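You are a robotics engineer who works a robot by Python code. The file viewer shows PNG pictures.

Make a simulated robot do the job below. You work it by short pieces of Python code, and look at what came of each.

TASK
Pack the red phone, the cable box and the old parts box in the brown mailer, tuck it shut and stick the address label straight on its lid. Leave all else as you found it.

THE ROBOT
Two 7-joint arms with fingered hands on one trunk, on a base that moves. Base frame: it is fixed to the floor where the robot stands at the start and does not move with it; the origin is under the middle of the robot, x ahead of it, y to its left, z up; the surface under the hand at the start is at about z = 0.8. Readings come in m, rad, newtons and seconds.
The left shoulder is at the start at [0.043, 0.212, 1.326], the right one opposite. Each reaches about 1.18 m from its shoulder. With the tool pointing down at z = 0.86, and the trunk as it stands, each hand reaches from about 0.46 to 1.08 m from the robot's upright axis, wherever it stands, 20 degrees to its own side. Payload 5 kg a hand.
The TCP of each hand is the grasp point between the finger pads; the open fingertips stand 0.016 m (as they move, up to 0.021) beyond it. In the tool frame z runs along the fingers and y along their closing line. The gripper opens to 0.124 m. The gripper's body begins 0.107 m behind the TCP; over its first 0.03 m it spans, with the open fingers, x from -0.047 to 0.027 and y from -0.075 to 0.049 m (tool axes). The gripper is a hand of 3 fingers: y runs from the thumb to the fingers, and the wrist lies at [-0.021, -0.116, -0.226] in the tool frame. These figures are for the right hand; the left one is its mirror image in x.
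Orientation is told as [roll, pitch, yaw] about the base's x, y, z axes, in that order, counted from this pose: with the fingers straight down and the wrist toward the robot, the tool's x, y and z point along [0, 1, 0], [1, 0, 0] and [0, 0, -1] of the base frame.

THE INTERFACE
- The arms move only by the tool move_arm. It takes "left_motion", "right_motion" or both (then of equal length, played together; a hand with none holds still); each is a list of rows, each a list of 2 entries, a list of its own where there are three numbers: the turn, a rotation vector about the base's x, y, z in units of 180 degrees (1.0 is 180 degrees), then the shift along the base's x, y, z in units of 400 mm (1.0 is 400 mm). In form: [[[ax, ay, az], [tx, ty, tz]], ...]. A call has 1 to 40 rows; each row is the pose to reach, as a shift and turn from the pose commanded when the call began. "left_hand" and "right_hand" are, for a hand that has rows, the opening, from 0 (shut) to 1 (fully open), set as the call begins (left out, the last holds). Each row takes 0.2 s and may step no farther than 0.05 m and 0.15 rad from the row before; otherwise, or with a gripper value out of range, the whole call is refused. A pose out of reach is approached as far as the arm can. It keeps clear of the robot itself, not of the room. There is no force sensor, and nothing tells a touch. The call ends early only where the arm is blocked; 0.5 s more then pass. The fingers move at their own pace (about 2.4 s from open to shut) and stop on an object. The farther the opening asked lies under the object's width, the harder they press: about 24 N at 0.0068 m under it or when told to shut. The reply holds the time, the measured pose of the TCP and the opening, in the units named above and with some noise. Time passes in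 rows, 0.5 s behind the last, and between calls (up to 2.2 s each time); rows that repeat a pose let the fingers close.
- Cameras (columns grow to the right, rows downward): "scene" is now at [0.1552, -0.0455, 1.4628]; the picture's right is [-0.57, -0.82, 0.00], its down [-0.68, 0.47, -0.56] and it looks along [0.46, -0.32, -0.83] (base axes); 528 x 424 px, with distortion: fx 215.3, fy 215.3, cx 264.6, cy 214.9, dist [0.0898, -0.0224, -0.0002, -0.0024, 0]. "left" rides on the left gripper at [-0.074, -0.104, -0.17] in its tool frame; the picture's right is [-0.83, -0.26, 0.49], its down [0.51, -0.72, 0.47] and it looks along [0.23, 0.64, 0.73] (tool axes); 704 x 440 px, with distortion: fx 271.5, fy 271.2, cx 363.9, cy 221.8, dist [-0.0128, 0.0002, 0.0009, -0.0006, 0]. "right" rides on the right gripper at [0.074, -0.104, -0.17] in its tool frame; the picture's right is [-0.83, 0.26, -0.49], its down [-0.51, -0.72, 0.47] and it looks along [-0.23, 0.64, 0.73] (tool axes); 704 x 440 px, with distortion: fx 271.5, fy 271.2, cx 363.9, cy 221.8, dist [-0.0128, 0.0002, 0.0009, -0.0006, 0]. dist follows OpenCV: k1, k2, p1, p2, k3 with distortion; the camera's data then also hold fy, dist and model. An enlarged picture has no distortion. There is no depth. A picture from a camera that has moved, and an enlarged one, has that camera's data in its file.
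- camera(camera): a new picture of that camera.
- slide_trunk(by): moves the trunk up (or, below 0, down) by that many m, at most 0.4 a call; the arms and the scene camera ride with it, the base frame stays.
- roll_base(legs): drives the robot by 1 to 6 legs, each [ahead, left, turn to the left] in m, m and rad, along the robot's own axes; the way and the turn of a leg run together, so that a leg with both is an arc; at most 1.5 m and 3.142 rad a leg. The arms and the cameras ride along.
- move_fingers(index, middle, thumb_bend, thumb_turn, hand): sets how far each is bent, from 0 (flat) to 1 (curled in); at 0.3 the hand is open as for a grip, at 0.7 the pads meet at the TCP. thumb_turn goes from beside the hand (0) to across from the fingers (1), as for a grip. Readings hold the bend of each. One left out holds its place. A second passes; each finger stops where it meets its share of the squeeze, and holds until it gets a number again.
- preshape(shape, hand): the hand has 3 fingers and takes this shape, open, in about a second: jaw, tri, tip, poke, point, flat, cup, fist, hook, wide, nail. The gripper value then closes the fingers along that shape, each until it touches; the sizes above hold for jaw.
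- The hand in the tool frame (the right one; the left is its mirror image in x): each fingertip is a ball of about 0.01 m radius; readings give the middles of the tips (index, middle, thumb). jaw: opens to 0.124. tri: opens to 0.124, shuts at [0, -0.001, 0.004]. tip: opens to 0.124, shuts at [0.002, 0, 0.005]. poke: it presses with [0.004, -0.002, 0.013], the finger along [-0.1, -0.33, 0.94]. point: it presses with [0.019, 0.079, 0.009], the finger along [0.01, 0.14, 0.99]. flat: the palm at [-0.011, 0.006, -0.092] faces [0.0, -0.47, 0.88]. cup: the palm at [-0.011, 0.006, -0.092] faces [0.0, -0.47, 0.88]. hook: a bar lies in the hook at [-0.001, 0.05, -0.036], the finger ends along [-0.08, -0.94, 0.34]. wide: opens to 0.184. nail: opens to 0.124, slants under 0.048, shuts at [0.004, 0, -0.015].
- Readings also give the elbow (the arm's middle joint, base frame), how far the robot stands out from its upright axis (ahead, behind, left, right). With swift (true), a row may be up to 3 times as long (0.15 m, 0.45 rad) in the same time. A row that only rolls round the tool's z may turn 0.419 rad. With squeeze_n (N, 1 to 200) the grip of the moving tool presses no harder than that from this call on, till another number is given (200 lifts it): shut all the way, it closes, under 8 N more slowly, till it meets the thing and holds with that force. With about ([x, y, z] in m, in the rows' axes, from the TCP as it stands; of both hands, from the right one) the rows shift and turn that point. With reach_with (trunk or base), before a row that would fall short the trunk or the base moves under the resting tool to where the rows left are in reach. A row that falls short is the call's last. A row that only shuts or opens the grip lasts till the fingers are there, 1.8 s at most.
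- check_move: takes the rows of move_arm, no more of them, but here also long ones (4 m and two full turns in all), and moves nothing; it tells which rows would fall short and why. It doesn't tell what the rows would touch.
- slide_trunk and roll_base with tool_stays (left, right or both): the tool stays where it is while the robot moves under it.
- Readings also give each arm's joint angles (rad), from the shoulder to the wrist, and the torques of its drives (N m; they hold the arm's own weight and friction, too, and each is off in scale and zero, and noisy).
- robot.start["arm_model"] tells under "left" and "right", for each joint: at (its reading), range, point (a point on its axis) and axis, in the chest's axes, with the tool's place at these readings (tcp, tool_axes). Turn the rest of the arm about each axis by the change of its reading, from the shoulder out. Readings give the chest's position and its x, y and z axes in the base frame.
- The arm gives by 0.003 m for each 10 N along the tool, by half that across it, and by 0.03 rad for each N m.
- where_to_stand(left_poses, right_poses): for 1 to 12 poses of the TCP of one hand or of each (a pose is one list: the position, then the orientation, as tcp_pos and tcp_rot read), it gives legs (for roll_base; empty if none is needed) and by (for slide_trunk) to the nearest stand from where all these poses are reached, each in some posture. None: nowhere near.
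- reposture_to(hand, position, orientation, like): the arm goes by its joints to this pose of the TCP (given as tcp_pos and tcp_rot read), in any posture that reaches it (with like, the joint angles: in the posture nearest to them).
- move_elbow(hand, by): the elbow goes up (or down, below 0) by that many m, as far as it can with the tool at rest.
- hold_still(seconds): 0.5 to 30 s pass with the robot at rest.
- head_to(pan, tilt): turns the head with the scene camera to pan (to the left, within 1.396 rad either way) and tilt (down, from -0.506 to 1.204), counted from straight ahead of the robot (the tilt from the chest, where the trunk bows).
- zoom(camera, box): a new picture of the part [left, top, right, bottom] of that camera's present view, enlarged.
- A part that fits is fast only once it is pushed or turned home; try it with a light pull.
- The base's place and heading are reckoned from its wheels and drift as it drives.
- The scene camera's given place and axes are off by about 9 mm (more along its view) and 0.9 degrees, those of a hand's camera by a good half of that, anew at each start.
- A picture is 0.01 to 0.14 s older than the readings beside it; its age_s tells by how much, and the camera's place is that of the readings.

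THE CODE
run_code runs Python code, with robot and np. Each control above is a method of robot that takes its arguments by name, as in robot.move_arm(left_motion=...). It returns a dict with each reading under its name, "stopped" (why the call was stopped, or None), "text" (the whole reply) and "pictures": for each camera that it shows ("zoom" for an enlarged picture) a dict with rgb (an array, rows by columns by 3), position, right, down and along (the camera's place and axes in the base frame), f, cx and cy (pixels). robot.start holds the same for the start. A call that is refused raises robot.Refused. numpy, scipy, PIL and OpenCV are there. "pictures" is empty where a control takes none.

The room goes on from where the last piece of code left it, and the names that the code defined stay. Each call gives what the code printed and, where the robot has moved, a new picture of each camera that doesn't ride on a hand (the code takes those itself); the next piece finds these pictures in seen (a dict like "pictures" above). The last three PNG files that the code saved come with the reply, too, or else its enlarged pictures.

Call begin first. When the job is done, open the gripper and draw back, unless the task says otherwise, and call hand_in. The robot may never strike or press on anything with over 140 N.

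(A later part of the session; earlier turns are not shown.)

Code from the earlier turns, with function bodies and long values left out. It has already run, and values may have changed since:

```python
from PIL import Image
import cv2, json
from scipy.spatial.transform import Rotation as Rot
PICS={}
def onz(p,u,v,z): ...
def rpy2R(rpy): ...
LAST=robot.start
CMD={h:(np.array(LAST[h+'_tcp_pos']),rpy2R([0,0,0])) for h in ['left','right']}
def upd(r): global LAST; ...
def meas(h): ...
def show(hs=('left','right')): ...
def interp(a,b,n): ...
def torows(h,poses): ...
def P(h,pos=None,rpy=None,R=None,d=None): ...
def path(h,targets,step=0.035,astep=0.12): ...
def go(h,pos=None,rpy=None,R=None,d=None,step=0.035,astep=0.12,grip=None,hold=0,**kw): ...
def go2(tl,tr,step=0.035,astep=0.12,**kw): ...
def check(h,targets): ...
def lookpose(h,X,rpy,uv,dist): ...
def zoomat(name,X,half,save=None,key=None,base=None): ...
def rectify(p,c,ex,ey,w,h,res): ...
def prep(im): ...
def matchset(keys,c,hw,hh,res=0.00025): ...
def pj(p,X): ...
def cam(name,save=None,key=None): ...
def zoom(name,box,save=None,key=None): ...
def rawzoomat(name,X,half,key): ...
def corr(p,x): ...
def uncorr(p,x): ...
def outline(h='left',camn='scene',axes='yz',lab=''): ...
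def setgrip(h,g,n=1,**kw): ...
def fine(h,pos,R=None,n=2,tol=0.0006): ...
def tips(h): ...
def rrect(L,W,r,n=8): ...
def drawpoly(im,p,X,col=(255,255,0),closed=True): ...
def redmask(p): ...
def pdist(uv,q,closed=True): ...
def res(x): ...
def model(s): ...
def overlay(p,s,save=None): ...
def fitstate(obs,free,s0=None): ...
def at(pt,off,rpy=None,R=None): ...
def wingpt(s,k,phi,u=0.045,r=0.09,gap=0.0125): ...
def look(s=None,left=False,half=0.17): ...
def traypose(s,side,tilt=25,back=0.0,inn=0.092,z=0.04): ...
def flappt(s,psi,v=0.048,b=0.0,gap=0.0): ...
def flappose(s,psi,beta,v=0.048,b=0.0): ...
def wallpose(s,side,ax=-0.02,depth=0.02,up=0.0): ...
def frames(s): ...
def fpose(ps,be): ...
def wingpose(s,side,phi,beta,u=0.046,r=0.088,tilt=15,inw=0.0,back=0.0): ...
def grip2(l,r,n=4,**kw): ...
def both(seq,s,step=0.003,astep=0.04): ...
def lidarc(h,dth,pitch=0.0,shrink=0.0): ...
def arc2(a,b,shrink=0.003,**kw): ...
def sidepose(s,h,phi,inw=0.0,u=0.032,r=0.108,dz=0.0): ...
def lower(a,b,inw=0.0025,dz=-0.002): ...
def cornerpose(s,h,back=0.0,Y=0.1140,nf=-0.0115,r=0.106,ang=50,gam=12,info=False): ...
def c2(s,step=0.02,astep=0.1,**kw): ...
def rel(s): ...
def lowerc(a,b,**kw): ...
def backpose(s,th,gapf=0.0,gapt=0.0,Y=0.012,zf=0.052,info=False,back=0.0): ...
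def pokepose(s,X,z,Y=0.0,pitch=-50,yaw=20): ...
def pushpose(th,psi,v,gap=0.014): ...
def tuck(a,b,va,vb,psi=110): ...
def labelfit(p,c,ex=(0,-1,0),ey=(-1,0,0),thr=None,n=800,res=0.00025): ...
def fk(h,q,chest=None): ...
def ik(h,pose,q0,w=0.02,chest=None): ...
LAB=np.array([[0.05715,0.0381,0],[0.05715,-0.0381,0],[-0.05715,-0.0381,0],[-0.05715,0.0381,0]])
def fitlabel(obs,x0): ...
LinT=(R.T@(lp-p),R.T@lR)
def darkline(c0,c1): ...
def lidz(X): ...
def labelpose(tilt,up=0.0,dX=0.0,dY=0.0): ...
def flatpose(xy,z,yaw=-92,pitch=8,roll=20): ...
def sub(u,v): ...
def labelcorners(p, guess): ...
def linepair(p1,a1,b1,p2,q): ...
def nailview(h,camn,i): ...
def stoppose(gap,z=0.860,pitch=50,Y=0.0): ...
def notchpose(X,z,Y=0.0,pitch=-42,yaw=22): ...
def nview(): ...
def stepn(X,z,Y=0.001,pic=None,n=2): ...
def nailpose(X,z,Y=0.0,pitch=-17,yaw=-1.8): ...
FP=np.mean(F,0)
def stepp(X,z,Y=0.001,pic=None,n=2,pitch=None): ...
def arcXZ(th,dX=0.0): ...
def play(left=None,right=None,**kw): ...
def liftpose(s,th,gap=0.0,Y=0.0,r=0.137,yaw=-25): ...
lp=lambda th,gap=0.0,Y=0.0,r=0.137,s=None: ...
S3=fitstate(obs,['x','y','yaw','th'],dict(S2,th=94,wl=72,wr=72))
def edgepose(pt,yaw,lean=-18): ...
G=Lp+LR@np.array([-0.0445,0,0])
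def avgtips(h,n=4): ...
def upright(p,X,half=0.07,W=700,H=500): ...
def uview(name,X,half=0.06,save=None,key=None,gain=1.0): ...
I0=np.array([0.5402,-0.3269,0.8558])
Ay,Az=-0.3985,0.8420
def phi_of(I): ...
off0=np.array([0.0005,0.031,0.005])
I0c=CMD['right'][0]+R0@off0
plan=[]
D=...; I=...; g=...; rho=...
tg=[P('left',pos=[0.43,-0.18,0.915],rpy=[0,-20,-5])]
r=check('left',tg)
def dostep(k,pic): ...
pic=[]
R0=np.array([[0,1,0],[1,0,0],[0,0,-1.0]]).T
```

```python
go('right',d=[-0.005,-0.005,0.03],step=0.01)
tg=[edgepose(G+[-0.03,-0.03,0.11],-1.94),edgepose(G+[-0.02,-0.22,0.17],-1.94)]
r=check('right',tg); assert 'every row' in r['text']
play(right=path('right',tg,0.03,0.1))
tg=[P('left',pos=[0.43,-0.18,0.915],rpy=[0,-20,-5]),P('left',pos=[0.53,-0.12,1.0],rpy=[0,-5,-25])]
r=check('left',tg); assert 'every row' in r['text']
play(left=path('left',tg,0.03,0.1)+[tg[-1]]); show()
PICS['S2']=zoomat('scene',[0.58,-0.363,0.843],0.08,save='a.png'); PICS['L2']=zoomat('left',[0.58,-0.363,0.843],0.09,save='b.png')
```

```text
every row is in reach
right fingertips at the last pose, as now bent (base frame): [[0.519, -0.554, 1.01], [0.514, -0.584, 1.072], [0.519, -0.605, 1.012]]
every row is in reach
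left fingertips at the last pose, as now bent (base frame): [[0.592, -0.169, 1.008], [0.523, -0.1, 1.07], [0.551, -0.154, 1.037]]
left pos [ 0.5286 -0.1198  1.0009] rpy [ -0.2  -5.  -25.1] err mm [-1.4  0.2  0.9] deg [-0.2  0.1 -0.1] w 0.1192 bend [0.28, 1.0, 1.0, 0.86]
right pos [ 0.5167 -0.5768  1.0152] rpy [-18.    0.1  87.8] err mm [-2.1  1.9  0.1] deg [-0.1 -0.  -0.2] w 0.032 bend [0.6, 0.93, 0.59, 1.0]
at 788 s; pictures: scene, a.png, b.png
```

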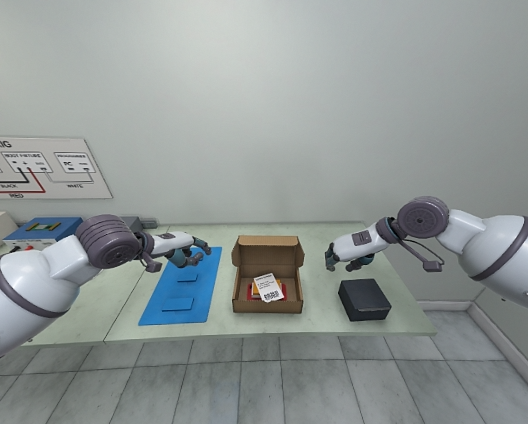

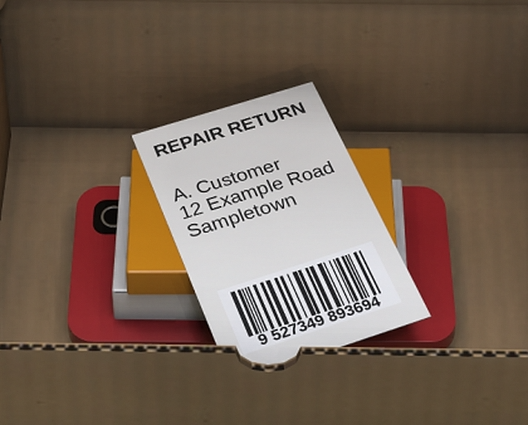

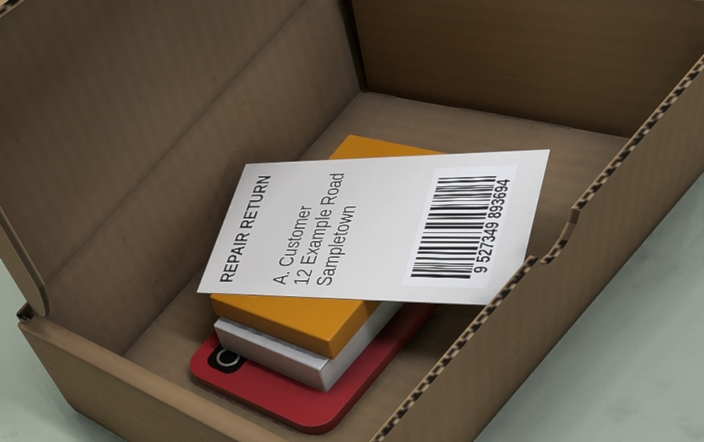

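```python
A,B=PICS['S2'],PICS['L2']
obs=[(A,0,132,135),(A,1,313,82),(A,2,431,316),(B,0,197,291),(B,1,246,163),(B,2,550,149)]
Lp,LR=fitlabel(obs,np.array([0.58,-0.36,0.8413,0,0,0.3])); print((LAB@LR.T+Lp).round(4))
def lp(th,gap=0.0,Y=0.0,r=0.137,s=None):
    o_,ex_,ey_,ez_,Hh_,er_,en_=frames(dict(s or S3,th=th))
    return at(Hh_+er_*r+en_*(0.0745+gap)+ey_*Y,FP[0]*[-1,1,1],[0,np.interp(th,[44,105,140],[-35,12,40]),0])
w=lp(88,0.02,r=0.2)
tg=[(w[0]+[0.02,0.16,0.02],w[1]),w,lp(88,0.01),lp(105),lp(120),lp(138)]
r=check('left',tg); assert 'every row' in r['text']
play(left=path('left',tg[:3],0.03,0.1)+[lp(t) for t in np.arange(89,120.1,1.5)]+[lp(120)]); show()
p=zoomat('scene',[0.60,-0.363,0.92],0.17); overlay(p,dict(S3,th=120),'a.png'); cam('right',save='b.png')
```

```text
label [ 0.5776 -0.3661  0.8412] [-0.16 -0.02 19.56] rms mm 0.75
[[ 0.6187 -0.3111  0.8412]
 [ 0.6442 -0.3829  0.8414]
 [ 0.5365 -0.4211  0.8413]
 [ 0.511  -0.3493  0.8411]]
every row is in reach
left fingertips at the last pose, as now bent (base frame): [[0.705, -0.366, 1.019], [0.681, -0.333, 1.127], [0.693, -0.37, 1.069]]
left pos [ 0.586  -0.3461  1.0589] rpy [ 0.3 24.   0.3] err mm [-0.1  0.6  1.5] deg [0.3 0.  0.2] w 0.0002 bend [0.28, 1.0, 1.0, 0.86]
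right pos [ 0.5167 -0.5769  1.0149] rpy [-18.    0.1  87.8] err mm [-2.1  1.8 -0.2] deg [-0.1 -0.  -0.2] w 0.032 bend [0.6, 0.93, 0.59, 1.0]
at 795 s; pictures: scene, a.png, b.png
```

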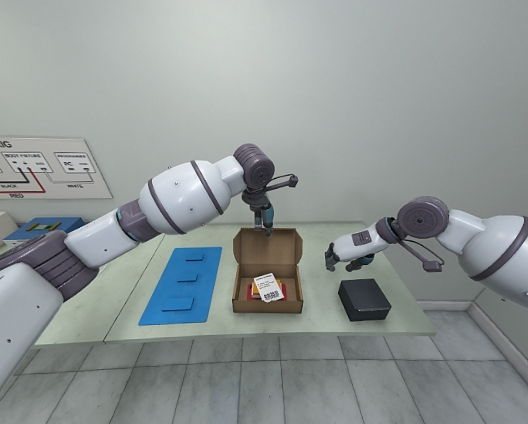

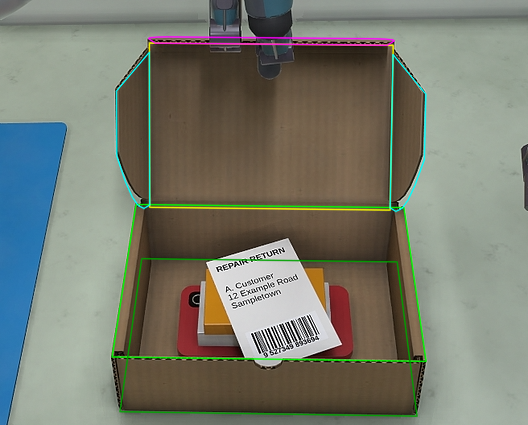

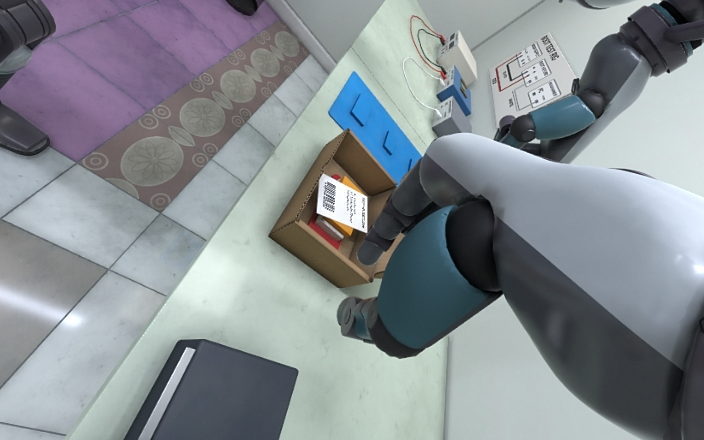

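```python
play(left=[lp(t) for t in np.arange(121.5,136.6,1.5)]+[lp(136.5)])
play(left=[lp(t) for t in np.arange(134,109.9,-2)]+[lp(110,0.02),lp(108,0.03,r=0.16),lp(106,0.04,r=0.185)])
def boxpose(c,yaw,lean=-6):
    R=Rot.from_euler('z',yaw,degrees=True).as_matrix()@Rot.from_euler('y',lean,degrees=True).as_matrix()@rpy2R(np.radians([0,0,-90]))
    return at(c,np.array([0.002,0,0.0045]),R=R)
PB=np.array([0.5842,-0.3608,0.8365])
tg=[boxpose(PB+[-0.03,0.04,0.23],30),boxpose(PB+[-0.02,0,0.14],0),boxpose(PB,0)]
r=check('left',tg); assert 'every row' in r['text']
play(left=path('left',tg[:1],0.03,0.1))
upd(robot.preshape(shape='jaw',hand='left')); setgrip('left',0.93,n=4)
play(left=path('left',tg[1:2],0.03,0.1)+[tg[1]]); show(); print(LAST['left_fingertips'])
PICS['L']=zoomat('left',[0.584,-0.361,0.84],0.09,save='b.png'); PICS['S']=zoomat('scene',[0.60,-0.363,0.92],0.17); overlay(PICS['S'],dict(S3,th=120),'a.png'); zoomat('right',[0.62,-0.363,0.95],0.16,save='c.png')
```

```text
every row is in reach
left fingertips at the last pose, as now bent (base frame): [[0.563, -0.438, 0.84], [0.589, -0.351, 0.913], [0.556, -0.397, 0.872]]
left pos [ 0.5637 -0.3619  0.983 ] rpy [  6.1  -0.1 -90. ] err mm [ 2.  -1.1  2.2] deg [-0.1 -0.1 -0. ] w 0.1163 bend [0.32, 0.33, 0.32, 0.97]
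right pos [ 0.5173 -0.578   1.0161] rpy [-18.    0.1  88. ] err mm [-1.5  0.7  1. ] deg [-0.1  0.  -0.1] w 0.032 bend [0.6, 0.93, 0.59, 1.0]
[[-0.0093, 0.0669, 0.0051], [0.015, 0.0667, 0.0056], [0.001, -0.0677, 0.0032]]
at 808 s; pictures: scene, b.png, a.png, c.png
```

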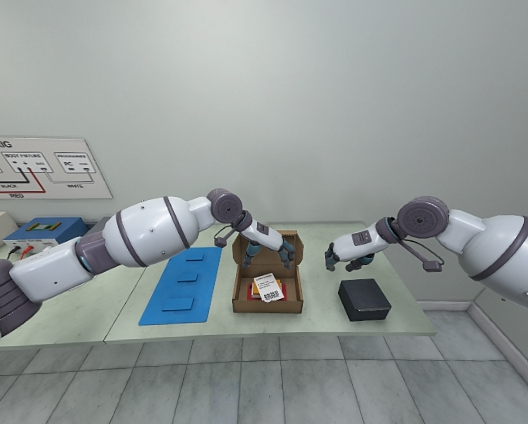

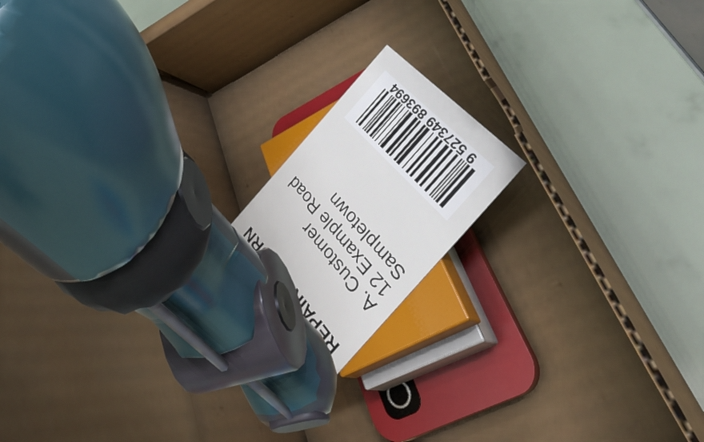

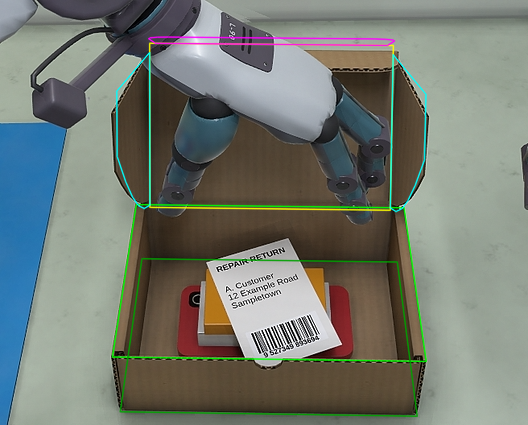

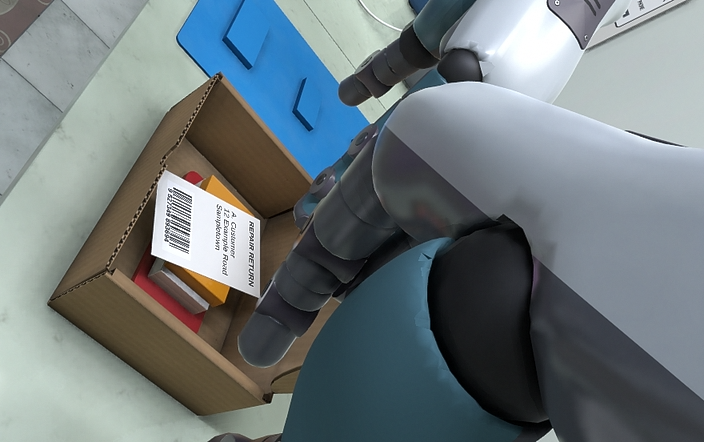

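```python
print([np.round(onz(PICS['L'],u,v,0.8412),4) for u,v in [(260,145),(480,320),(339,375)]])
PB=np.array([0.5865,-0.3608,0.8368]); w=boxpose(PB,0)
play(left=path('left',[boxpose(PB+[-0.004,0,0.05],0)],0.02,0.1)+path('left',[w],0.0001,1)[:0])
play(left=path('left',[w],0.008,0.1)+[w]*2)
T=avgtips('left',3); print(T.round(4)); show()
zoomat('left',[0.584,-0.34,0.84],0.07,save='a.png'); zoomat('right',[0.584,-0.39,0.84],0.07,save='b.png'); zoomat('scene',[0.584,-0.361,0.85],0.09,save='c.png')
```

```text
[array([ 0.6111, -0.4099,  0.8412]), array([ 0.5531, -0.3085,  0.8412]), array([ 0.6122, -0.3113,  0.8412])]
[[ 0.5756 -0.4274  0.836 ]
 [ 0.5998 -0.4272  0.838 ]
 [ 0.5854 -0.2928  0.8387]]
left pos [ 0.5842 -0.3605  0.8419] rpy [  6.   -0.1 -89.9] err mm [0.2 0.3 0.8] deg [-0.1 -0.   0.1] w 0.1163 bend [0.32, 0.33, 0.32, 0.97]
right pos [ 0.5176 -0.5782  1.0158] rpy [-17.9   0.1  88. ] err mm [-1.2  0.5  0.7] deg [-0.1  0.1 -0.1] w 0.032 bend [0.6, 0.93, 0.59, 1.0]
at 813 s; pictures: scene, a.png, b.png, c.png
```

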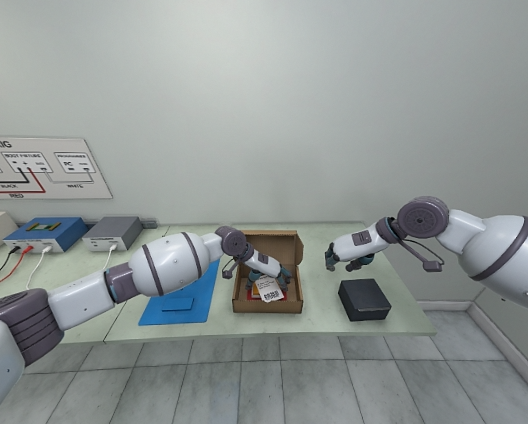

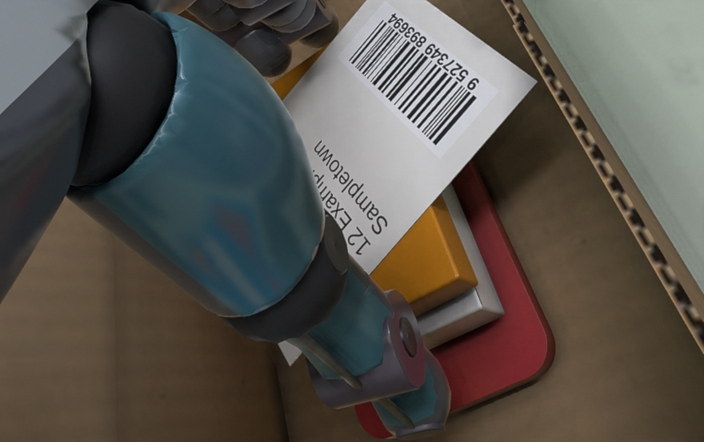

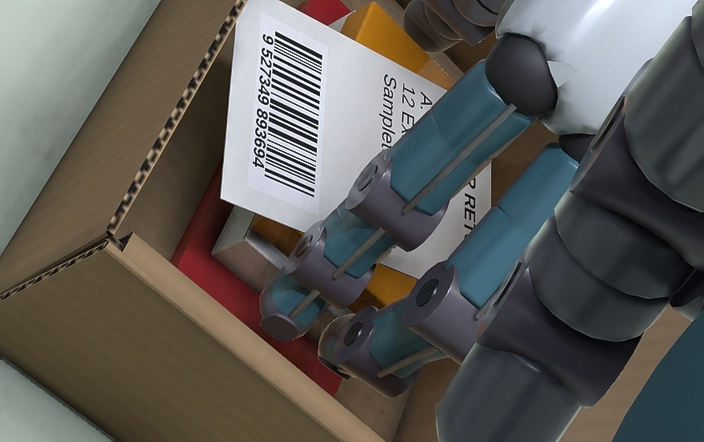

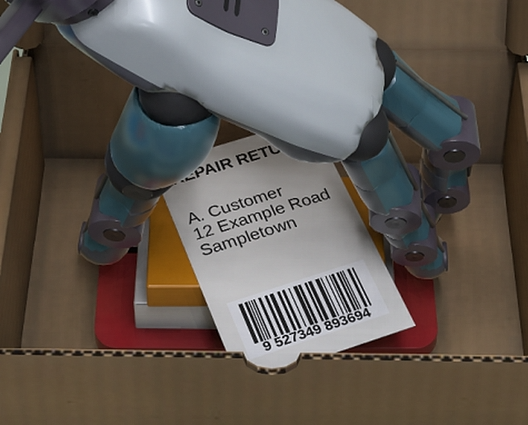

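```python
setgrip('left',0.86,n=3,squeeze_n=12); print(LAST['left_gripper_width'])
setgrip('left',0.72,n=6,squeeze_n=12); print(LAST['left_gripper_width'],LAST['left_fingertips'])
upd(robot.hold_still(seconds=1)); print(LAST['left_gripper_width'])
play(left=[P('left',d=[0.3*z,0,z]) for z in (0.001,0.002,0.003,0.0045,0.006,0.006)]); show()
zoomat('left',[0.584,-0.34,0.84],0.07,save='a.png'); zoomat('right',[0.584,-0.39,0.84],0.07,save='b.png'); zoomat('scene',[0.584,-0.361,0.85],0.09,save='c.png')
```

```text
0.1071
0.0971 [[-0.0077, 0.0583, 0.0051], [0.015, 0.0579, 0.0047], [0.0, -0.0577, 0.0043]]
0.0971
left pos [ 0.5861 -0.3612  0.8493] rpy [  6.   -0.1 -89.9] err mm [ 0.3 -0.4  2.2] deg [-0.1 -0.   0.1] w 0.0971 bend [0.39, 0.39, 0.39, 0.99]
right pos [ 0.5177 -0.5783  1.0157] rpy [-17.9   0.1  88. ] err mm [-1.1  0.4  0.6] deg [-0.1  0.1 -0.1] w 0.032 bend [0.6, 0.93, 0.59, 1.0]
at 819 s; pictures: scene, a.png, b.png, c.png
```

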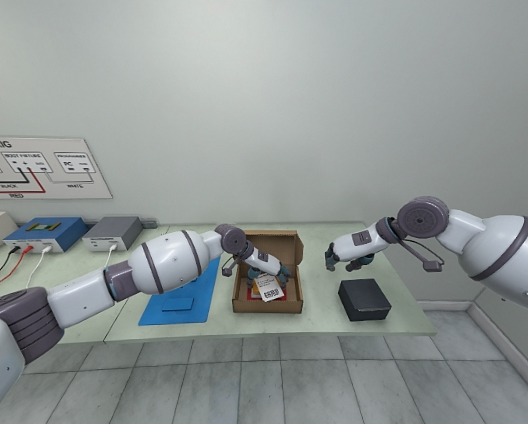

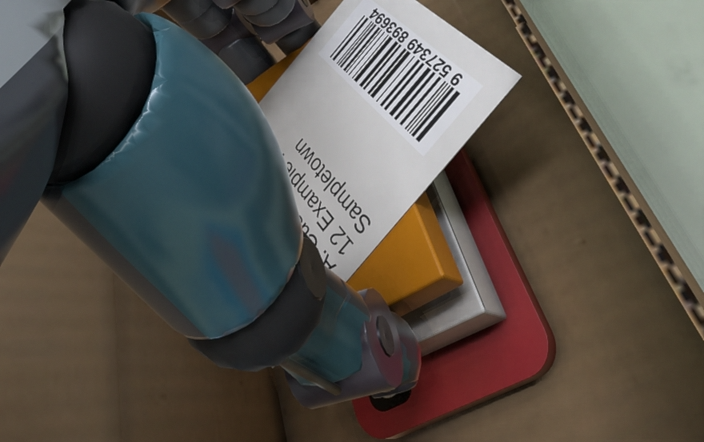

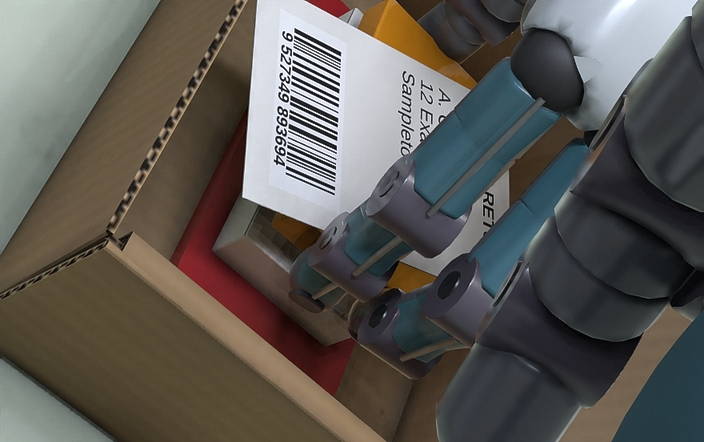

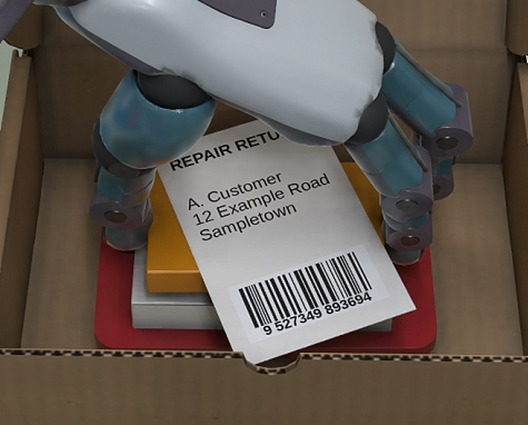

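```python
tg=[P('right',pos=[0.56,-0.68,1.08],rpy=[0,-20,35]),P('right',pos=[0.52,-0.66,1.02],rpy=[0,-60,25]),P('right',pos=[0.44,-0.55,0.98],rpy=[0,-90,20]),P('right',pos=[0.47,-0.40,0.97],rpy=[0,-90,20])]
r=check('right',tg); assert 'every row' in r['text']
play(right=path('right',tg[:1],0.03,0.1)); upd(robot.preshape(shape='jaw',hand='right')); setgrip('right',0.3,n=4,squeeze_n=10)
play(right=path('right',tg[1:3],0.03,0.1)+[tg[2]]); show(); print(LAST['right_joint angles'],LAST['right_elbow'],LAST['right_fingertips'])
zoomat('scene',[0.584,-0.361,0.85],0.09,save='a.png'); print(LinT)
```

```text
every row is in reach
right fingertips at the last pose, as now bent (base frame): [[0.474, -0.396, 0.995], [0.422, -0.431, 0.965], [0.473, -0.399, 0.944]]
left pos [ 0.5862 -0.3608  0.8503] rpy [  6.   -0.1 -89.9] err mm [0.4 0.  3.2] deg [-0.1 -0.   0.1] w 0.0971 bend [0.39, 0.39, 0.39, 0.99]
right pos [ 0.4395 -0.5504  0.9799] rpy [-98.8 -90.  118.5] err mm [-0.5 -0.4 -0.1] deg [-0.  -0.  -0.3] w 0.0378 bend [0.58, 0.58, 0.58, 1.0]
[-0.089, 0.192, 0.059, 2.021, -0.218, 0.667, 0.529] [-0.2073, -0.6524, 0.8781] [[0.0073, 0.0281, 0.0053], [-0.0147, 0.0294, 0.0049], [0.0002, -0.029, 0.0033]]
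(array([-0.0029, -0.0008,  0.0486]), array([[-0.0304,  0.999 , -0.0338],
       [-0.0497,  0.0323,  0.9982],
       [ 0.9983,  0.0321,  0.0486]]))
at 829 s; pictures: scene, a.png
```

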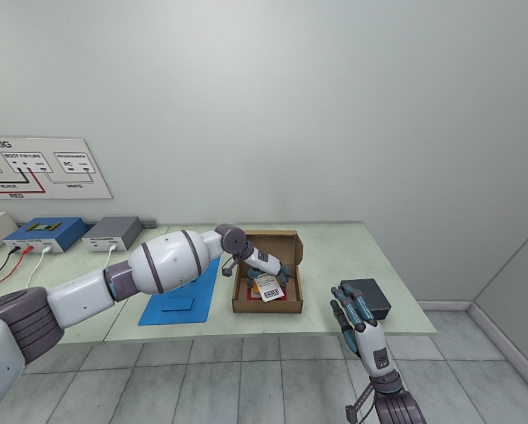

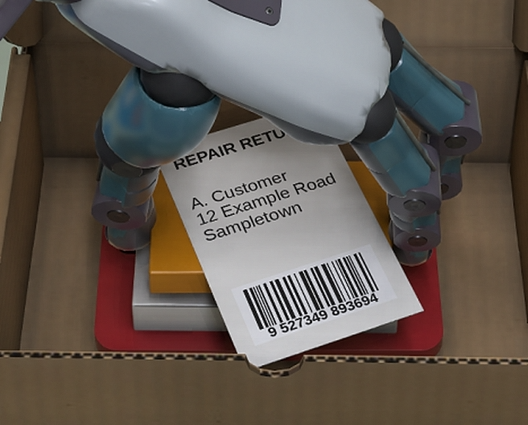

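```python
LGRIP=(CMD['left'][0]-np.array([0.0018,0,0.006]),CMD['left'][1].copy())
u=np.linspace(0,1,17)[1:]; sm=u*u*(3-2*u)
play(left=[P('left',d=[0.002*min(1,4*s_),0,0.115*s_]) for s_ in sm]+[P('left',d=[0.002,0,0.115])]); show()
c=np.array([0.575,-0.368,0.964])
PICS['S2']=zoomat('scene',c,0.075,save='a.png'); PICS['L2']=zoomat('left',c+[-0.015,0,0],0.085,save='b.png'); PICS['R2']=zoomat('right',c,0.085,save='c.png')
```

```text
left pos [ 0.5889 -0.3614  0.9637] rpy [  6.   -0.1 -89.9] err mm [ 1.1 -0.6  1.6] deg [-0.1 -0.   0.1] w 0.0971 bend [0.39, 0.39, 0.39, 0.99]
right pos [ 0.4394 -0.5497  0.9793] rpy [-67.6 -90.   87.3] err mm [-0.6  0.3 -0.7] deg [-0.   0.  -0.2] w 0.0378 bend [0.58, 0.58, 0.58, 1.0]
at 832 s; pictures: scene, a.png, b.png, c.png
```

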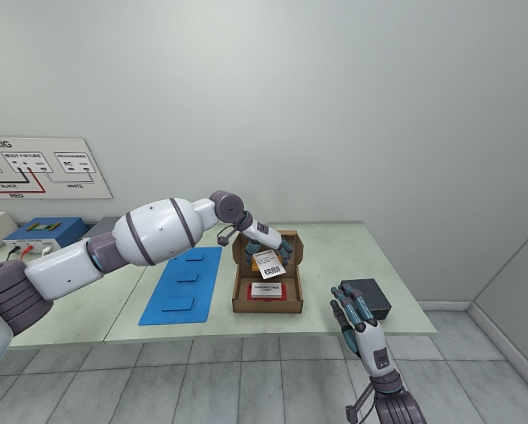

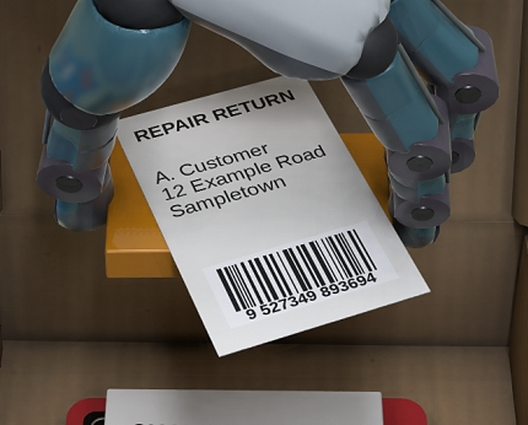

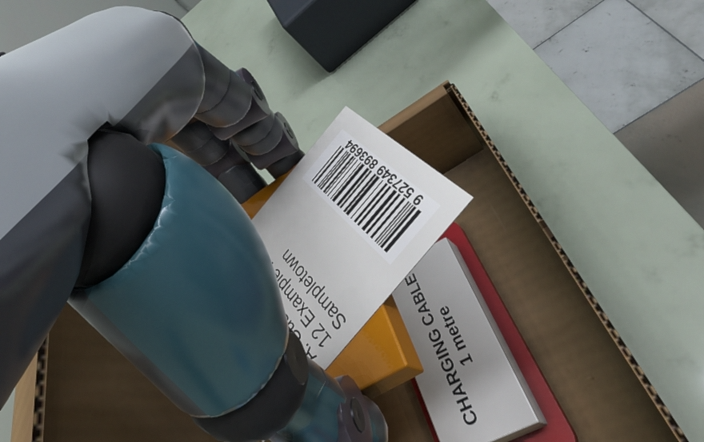

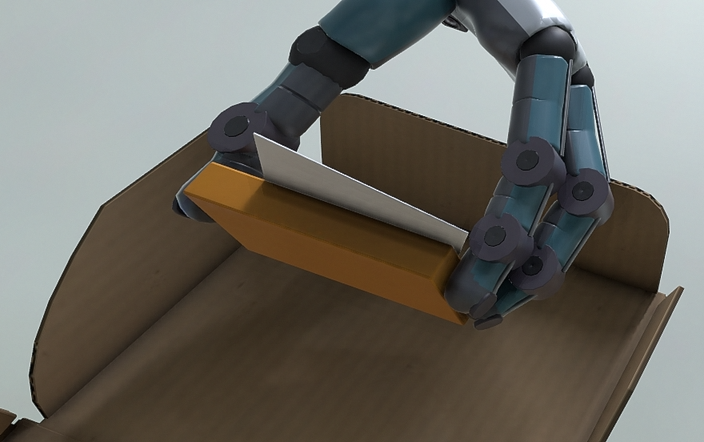

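```python
A,B,C=PICS['S2'],PICS['L2'],PICS['R2']
obs=[(A,0,116,119),(A,2,431,292),(A,3,219,357),(B,2,346,106),(B,3,474,198),(C,3,254,132)]
Lp,LR=fitlabel(obs,np.array([0.58,-0.367,0.964,0,0,0.33])); print((LAB@LR.T+Lp).round(4))
lyaw=np.degrees(np.arctan2(LR[1,0],LR[0,0]))
def pinchpose(Lp,LR,ov=0.012,back=0.0,side=0.0):
    R=LR@rpy2R(np.radians([0,-90,0])); return at(Lp+LR@np.array([-0.05715+ov-back,side,0]),np.array([-0.002,-0.0005,0.005]),R=R)
tg=[pinchpose(Lp,LR,back=0.075),pinchpose(Lp,LR,back=0.03),pinchpose(Lp,LR)]
r=check('right',tg); assert 'every row' in r['text']
play(right=path('right',tg[:2],0.025,0.1)+path('right',[tg[1]])); play(right=path('right',[tg[2]],0.008,0.1)+[tg[2]]); show(); print(((tips('right')-Lp)@LR).round(4))
PICS['S2']=zoomat('scene',c,0.075,save='a.png'); PICS['L2']=zoomat('left',c+[-0.025,0,0],0.085,save='b.png'); PICS['R2']=zoomat('right',c+[-0.03,0,0],0.07,save='c.png')
```

```text
label [ 0.5833 -0.3671  0.9637] [-0.09 -0.17 19.32] rms mm 0.65
[[ 0.6246 -0.3123  0.9638]
 [ 0.6498 -0.3842  0.9639]
 [ 0.542  -0.422   0.9636]
 [ 0.5167 -0.3501  0.9635]]
every row is in reach
right fingertips at the last pose, as now bent (base frame): [[0.537, -0.373, 0.992], [0.545, -0.394, 0.993], [0.538, -0.381, 0.935]]
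Traceback (most recent call last):
  File "code187", line 9, in <module>
    play(right=path('right',tg[:2],0.025,0.1)+path('right',[tg[1]])); play(right=path('right',[tg[2]],0.008,0.1)+[tg[2]]); show(); print(((tips('right')-Lp)@LR).round(4))
    ~~~~^^^^^^^^^^^^^^^^^^^^^^^^^^^^^^^^^^^^^^^^^^^^^^^^^^^^^^^^^^^^
  File "code150", line 3, in play
    r=_play(left=left,right=right,**kw)
  File "code5", line 36, in play
    r=upd(robot.move_arm(**a))
          ~~~~~~~~~~~~~~^^^^^
Refused: row 9 steps farther than a row can; nothing moved
at 832 s; pictures: scene
```

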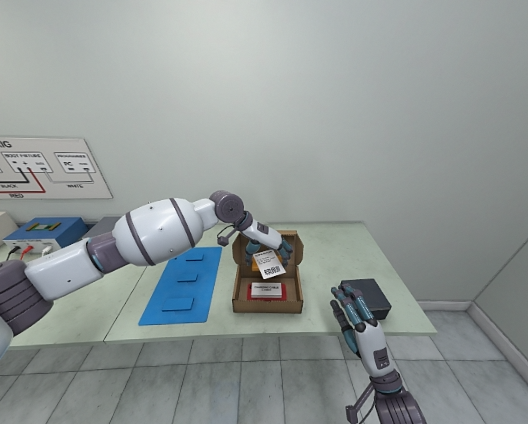

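```python
play(right=path('right',tg[:2],0.025,0.1)); play(right=path('right',[tg[2]],0.008,0.1)+[tg[2]]); show(); print(((tips('right')-Lp)@LR).round(4))
PICS['S2']=zoomat('scene',c,0.075,save='a.png'); PICS['L2']=zoomat('left',c+[-0.025,0,0],0.085,save='b.png'); PICS['R2']=zoomat('right',c+[-0.03,0,0],0.07,save='c.png')
```

```text
left pos [ 0.588  -0.3608  0.9636] rpy [  6.1  -0.1 -89.9] err mm [0.2 0.  1.5] deg [-0.1 -0.1  0.1] w 0.0971 bend [0.39, 0.39, 0.39, 0.99]
right pos [ 0.5345 -0.3825  0.9633] rpy [-154.2  -89.7  173.6] err mm [-0.8 -0.7 -0.8] deg [-0.  -0.1  0. ] w 0.0378 bend [0.58, 0.58, 0.58, 1.0]
[[-0.0459  0.009   0.0278]
 [-0.0463 -0.013   0.0292]
 [-0.0477  0.0018 -0.0293]]
at 836 s; pictures: scene, a.png, b.png, c.png
```

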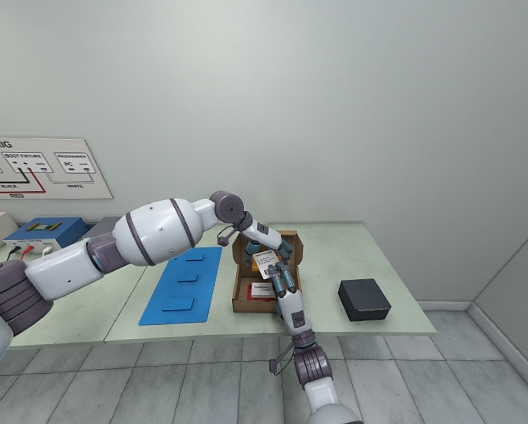

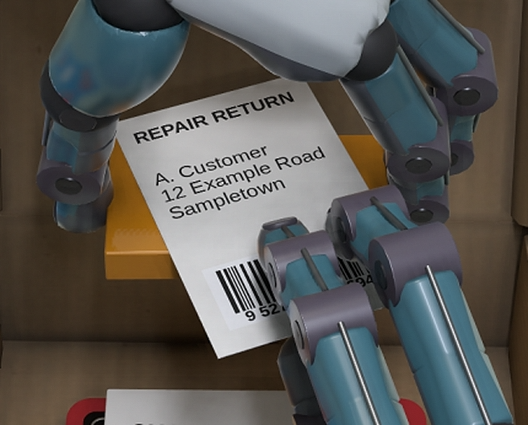

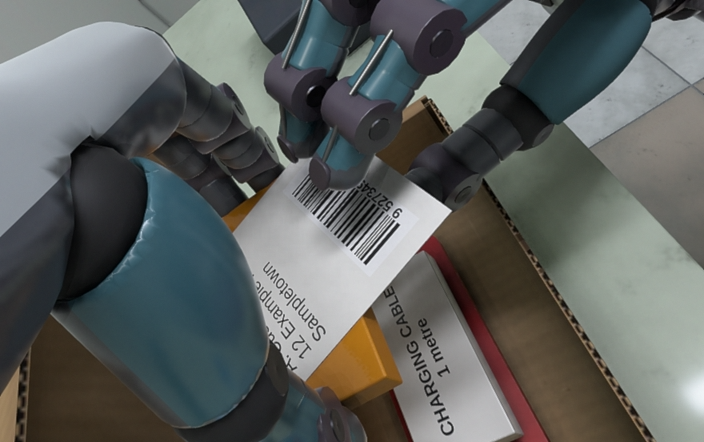

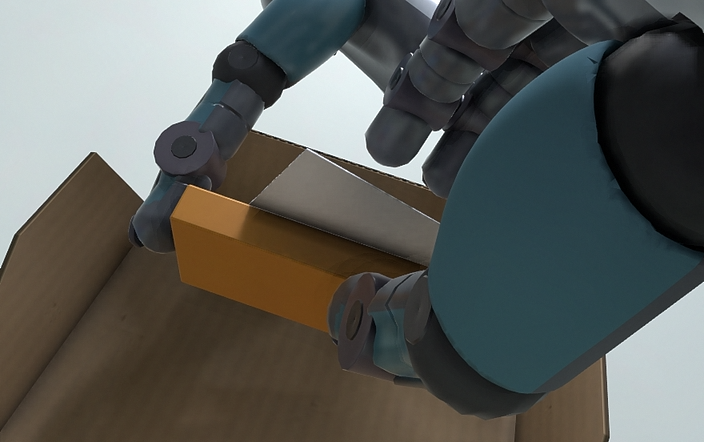

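```python
go('right',d=LR@np.array([0.0015,0,0.002]),hold=1)
setgrip('right',0.15,n=3,squeeze_n=10); setgrip('right',0.06,n=3,squeeze_n=10); setgrip('right',0.0,n=5,squeeze_n=10); show(); print(LAST['right_fingertips'])
play(right=[P('right',d=[0,0,z]) for z in (0.001,0.002,0.003,0.004,0.004)])
PICS['S2']=zoomat('scene',c,0.075,save='a.png'); PICS['L2']=zoomat('left',c+[-0.025,0,0],0.085,save='b.png'); PICS['R2']=zoomat('right',c+[-0.03,0,0],0.07,save='c.png')
```

```text
left pos [ 0.5882 -0.3608  0.9634] rpy [  6.   -0.1 -89.9] err mm [0.4 0.  1.3] deg [-0.1 -0.   0.1] w 0.0987 bend [0.39, 0.39, 0.39, 0.99]
right pos [ 0.5361 -0.3813  0.966 ] rpy [-157.4  -89.8  176.8] err mm [-0.6  0.1 -0.1] deg [ 0.  0. -0.] w 0.0 bend [0.7, 0.7, 0.71, 1.0]
[[0.0086, 0.0068, 0.0048], [-0.0159, 0.0079, 0.0046], [0.0001, -0.0082, 0.0032]]
at 842 s; pictures: scene, a.png, b.png, c.png
```

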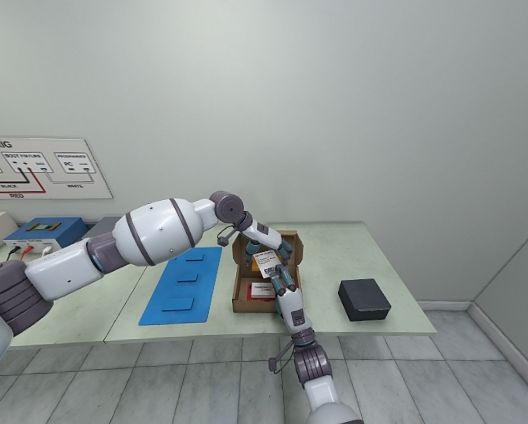

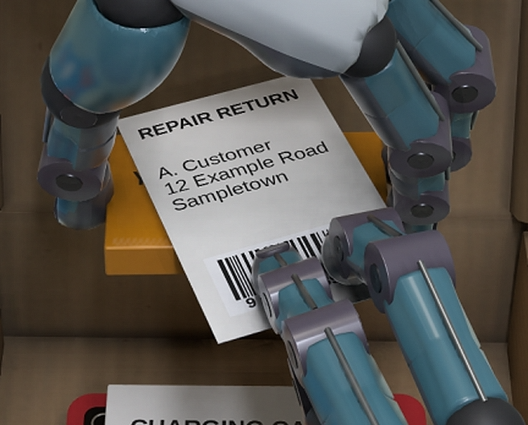

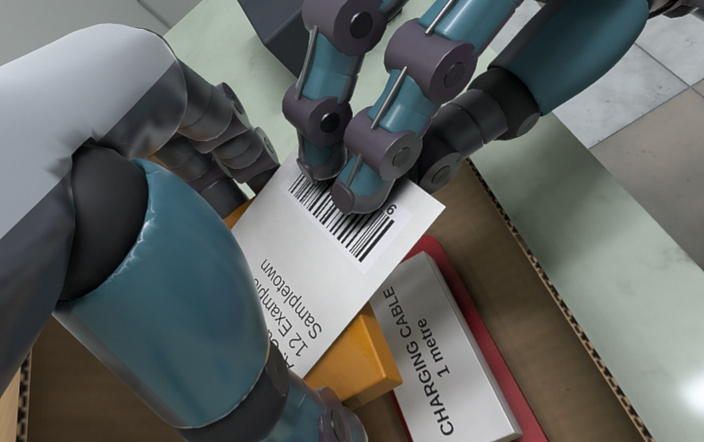

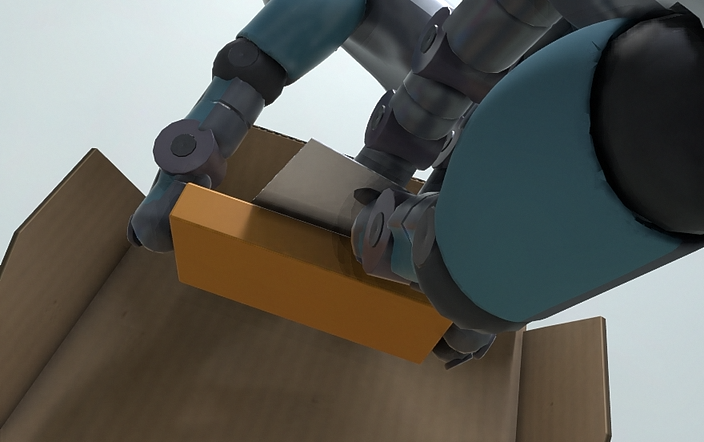

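```python
e1=LR[:,0]; e2=LR[:,1]
play(right=path('right',[P('right',d=-0.02*e1+0.002*e2+[0,0,0.005]),P('right',d=-0.125*e1+0.003*e2+[0,0,0.012])],0.012,0.1)); show()
zoomat('scene',[0.52,-0.39,0.97],0.12,save='a.png')
go('right',d=[0.01,-0.13,0.0],step=0.02)
pl=(LGRIP[0]+[0,0,0.0003],LGRIP[1])
play(left=path('left',[(pl[0]+[0,0,0.012],pl[1])],0.015,0.1)); play(left=path('left',[pl],0.003,0.1)+[pl]*2); show()
zoomat('left',[0.584,-0.34,0.84],0.07,save='b.png'); zoomat('scene',[0.584,-0.361,0.85],0.09,save='c.png')
```

```text
left pos [ 0.5884 -0.3607  0.9633] rpy [  6.   -0.1 -89.9] err mm [0.6 0.1 1.2] deg [-0.1 -0.   0.1] w 0.0962 bend [0.39, 0.39, 0.39, 0.99]
right pos [ 0.4178 -0.4208  0.981 ] rpy [-148.6  -89.8  168. ] err mm [ 0.1 -0.9 -0.7] deg [-0. -0.  0.] w 0.0 bend [0.7, 0.7, 0.71, 1.0]
left pos [ 0.5857 -0.3596  0.8427] rpy [  6.   -0.1 -89.9] err mm [1.7 1.2 1.3] deg [-0.1 -0.   0.1] w 0.0973 bend [0.39, 0.39, 0.39, 0.99]
right pos [ 0.4256 -0.5503  0.9815] rpy [-151.5  -89.8  170.9] err mm [-2.1 -0.4 -0.2] deg [-0. -0.  0.] w 0.0 bend [0.7, 0.7, 0.71, 1.0]
at 850 s; pictures: scene, a.png, b.png, c.png
```

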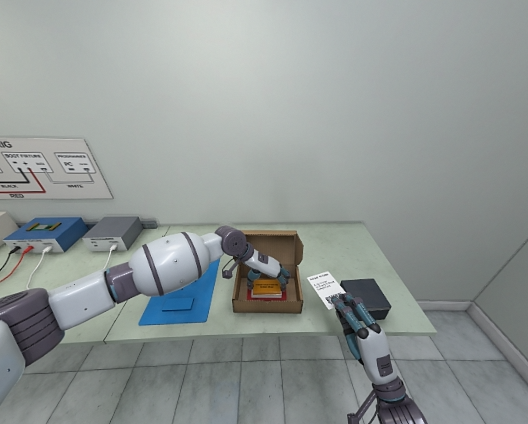

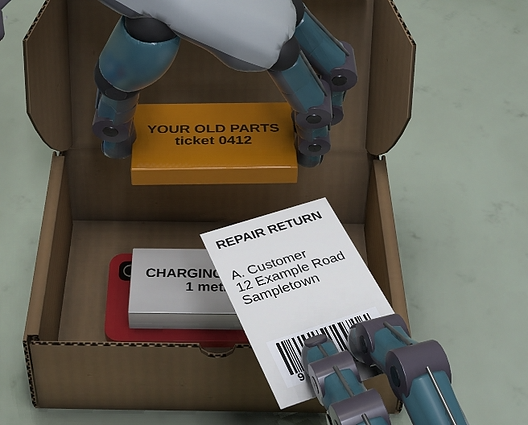

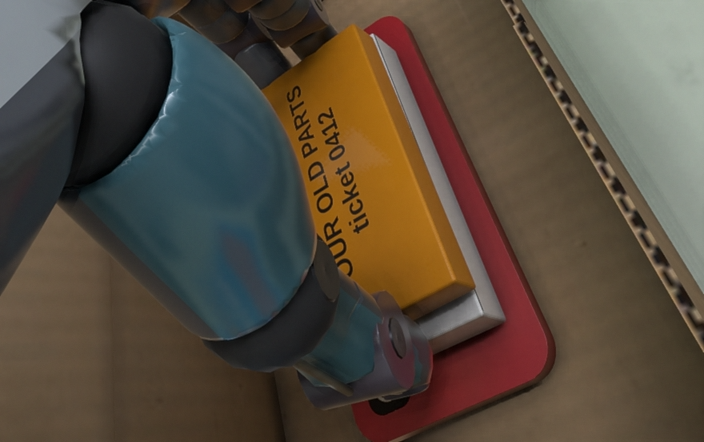

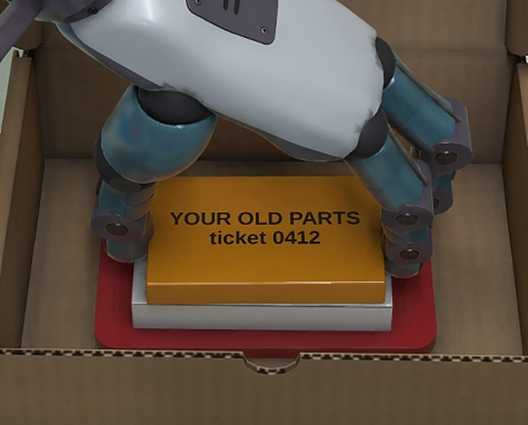

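```python
go('left',d=[0,0,-0.0008],hold=1); setgrip('left',0.92,n=4)
play(left=path('left',[P('left',d=[0,0,0.03])],0.008,0.1)); play(left=path('left',[P('left',d=[-0.02,0,0.12])],0.03,0.1)); show()
PICS['S3']=zoomat('scene',[0.584,-0.361,0.85],0.1,save='a.png')
hp,hR=meas('right'); c=hp+hR@np.array([0,0,0.05])
PICS['S2']=zoomat('scene',c,0.07,save='b.png'); PICS['R2']=zoomat('right',c,0.075,save='c.png')
D_=PICS['D']; print([np.round(onz(D_,u,v,0.875),4) for u,v in [(92,130),(334,113),(456,316),(188,338)]],[np.round(onz(D_,u,v,0.8),4) for u,v in [(64,228),(408,410)]],[np.round(onz(D_,u,v,0.868),4) for u,v in [(211,338),(219,357),(449,335),(440,320)]])
```

```text
left pos [ 0.5637 -0.3612  0.9898] rpy [  6.1  -0.1 -89.9] err mm [-0.3 -0.4 -0.8] deg [-0.1 -0.1  0.1] w 0.1124 bend [0.33, 0.33, 0.35, 0.98]
right pos [ 0.4258 -0.5502  0.9814] rpy [-152.9  -89.8  172.2] err mm [-1.9 -0.3 -0.3] deg [0. 0. 0.] w 0.0 bend [0.7, 0.7, 0.71, 1.0]
[array([ 0.5822, -0.6269,  0.875 ]), array([ 0.5909, -0.7444,  0.875 ]), array([ 0.4848, -0.7517,  0.875 ]), array([ 0.4758, -0.6354,  0.875 ])] [array([ 0.5826, -0.628 ,  0.8   ]), array([ 0.487 , -0.7554,  0.8   ])] [array([ 0.4801, -0.6482,  0.868 ]), array([ 0.4715, -0.6485,  0.868 ]), array([ 0.4805, -0.749 ,  0.868 ]), array([ 0.4875, -0.7484,  0.868 ])]
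at 855 s; pictures: scene, a.png, b.png, c.png
```

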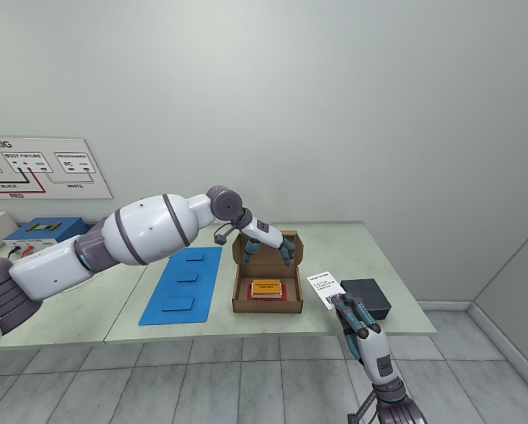

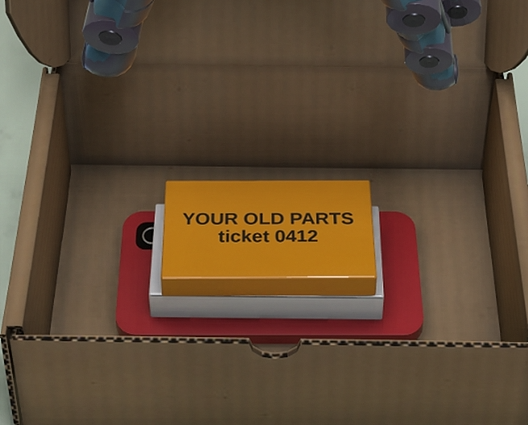

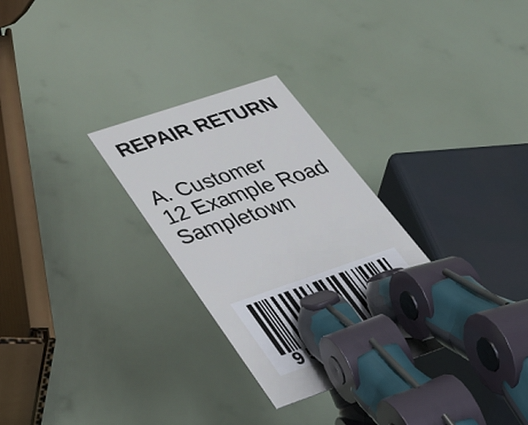

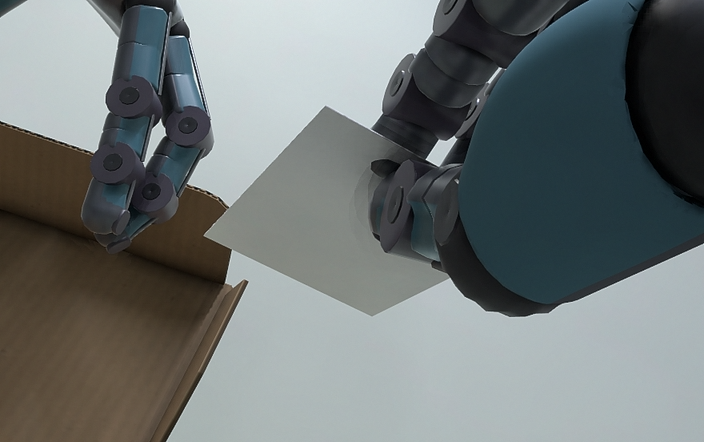

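```python
A,C=PICS['S2'],PICS['R2']
obs=[(A,0,88,134),(A,1,276,75),(A,3,277,409),(C,0,203,236),(C,1,372,317),(C,3,325,106)]
Lp,LR=fitlabel(obs,np.concatenate([c,[0,0,0.33]]))
hp,hR=meas('right'); LinT=(hR.T@(Lp-hp),hR.T@LR); print(LinT[0].round(4),LinT[1].round(3))
def lpose(c,yaw,tilt=0.0):
    Rl=Rot.from_euler('xyz',[0,tilt,yaw],degrees=True).as_matrix(); R=Rl@LinT[1].T; return (np.array(c)-R@LinT[0],R)
PK_=np.array([0.5045,-0.6925,0.8755])
tg=[lpose(PK_+[-0.01,0.02,0.07],8),lpose(PK_+[0,0,0.012],4.5),lpose(PK_,4.5)]
r=check('right',tg); assert 'every row' in r['text']
play(right=path('right',tg[:2],0.02,0.1)+[tg[1]]); show(); print(tips('right'))
PICS['S2']=zoomat('scene',PK_,0.085,save='a.png'); PICS['R2']=zoomat('right',PK_+[-0.03,0,0],0.07,save='b.png')
```

```text
label [ 0.4721 -0.536   0.9774] [-0.62  3.54 19.2 ] rms mm 0.65
[-0.002  -0.0042  0.0484] [[-0.003  1.     0.009]
 [-0.064 -0.01   0.998]
 [ 0.998  0.002  0.064]]
every row is in reach
right fingertips at the last pose, as now bent (base frame): [[0.46, -0.685, 0.884], [0.462, -0.71, 0.885], [0.459, -0.694, 0.868]]
left pos [ 0.564  -0.3617  0.9898] rpy [  6.   -0.1 -89.9] err mm [-0.  -0.9 -0.8] deg [-0.1 -0.   0.1] w 0.1124 bend [0.33, 0.33, 0.35, 0.98]
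right pos [ 0.4551 -0.6946  0.8882] rpy [ 170.6  -86.5 -165.6] err mm [-0.8 -0.1 -0.4] deg [0.  0.2 0.3] w 0.0 bend [0.7, 0.7, 0.71, 1.0]
[[ 0.4587 -0.6857  0.8954]
 [ 0.4606 -0.7102  0.8962]
 [ 0.4588 -0.6941  0.8802]]
at 857 s; pictures: scene, a.png, b.png
```

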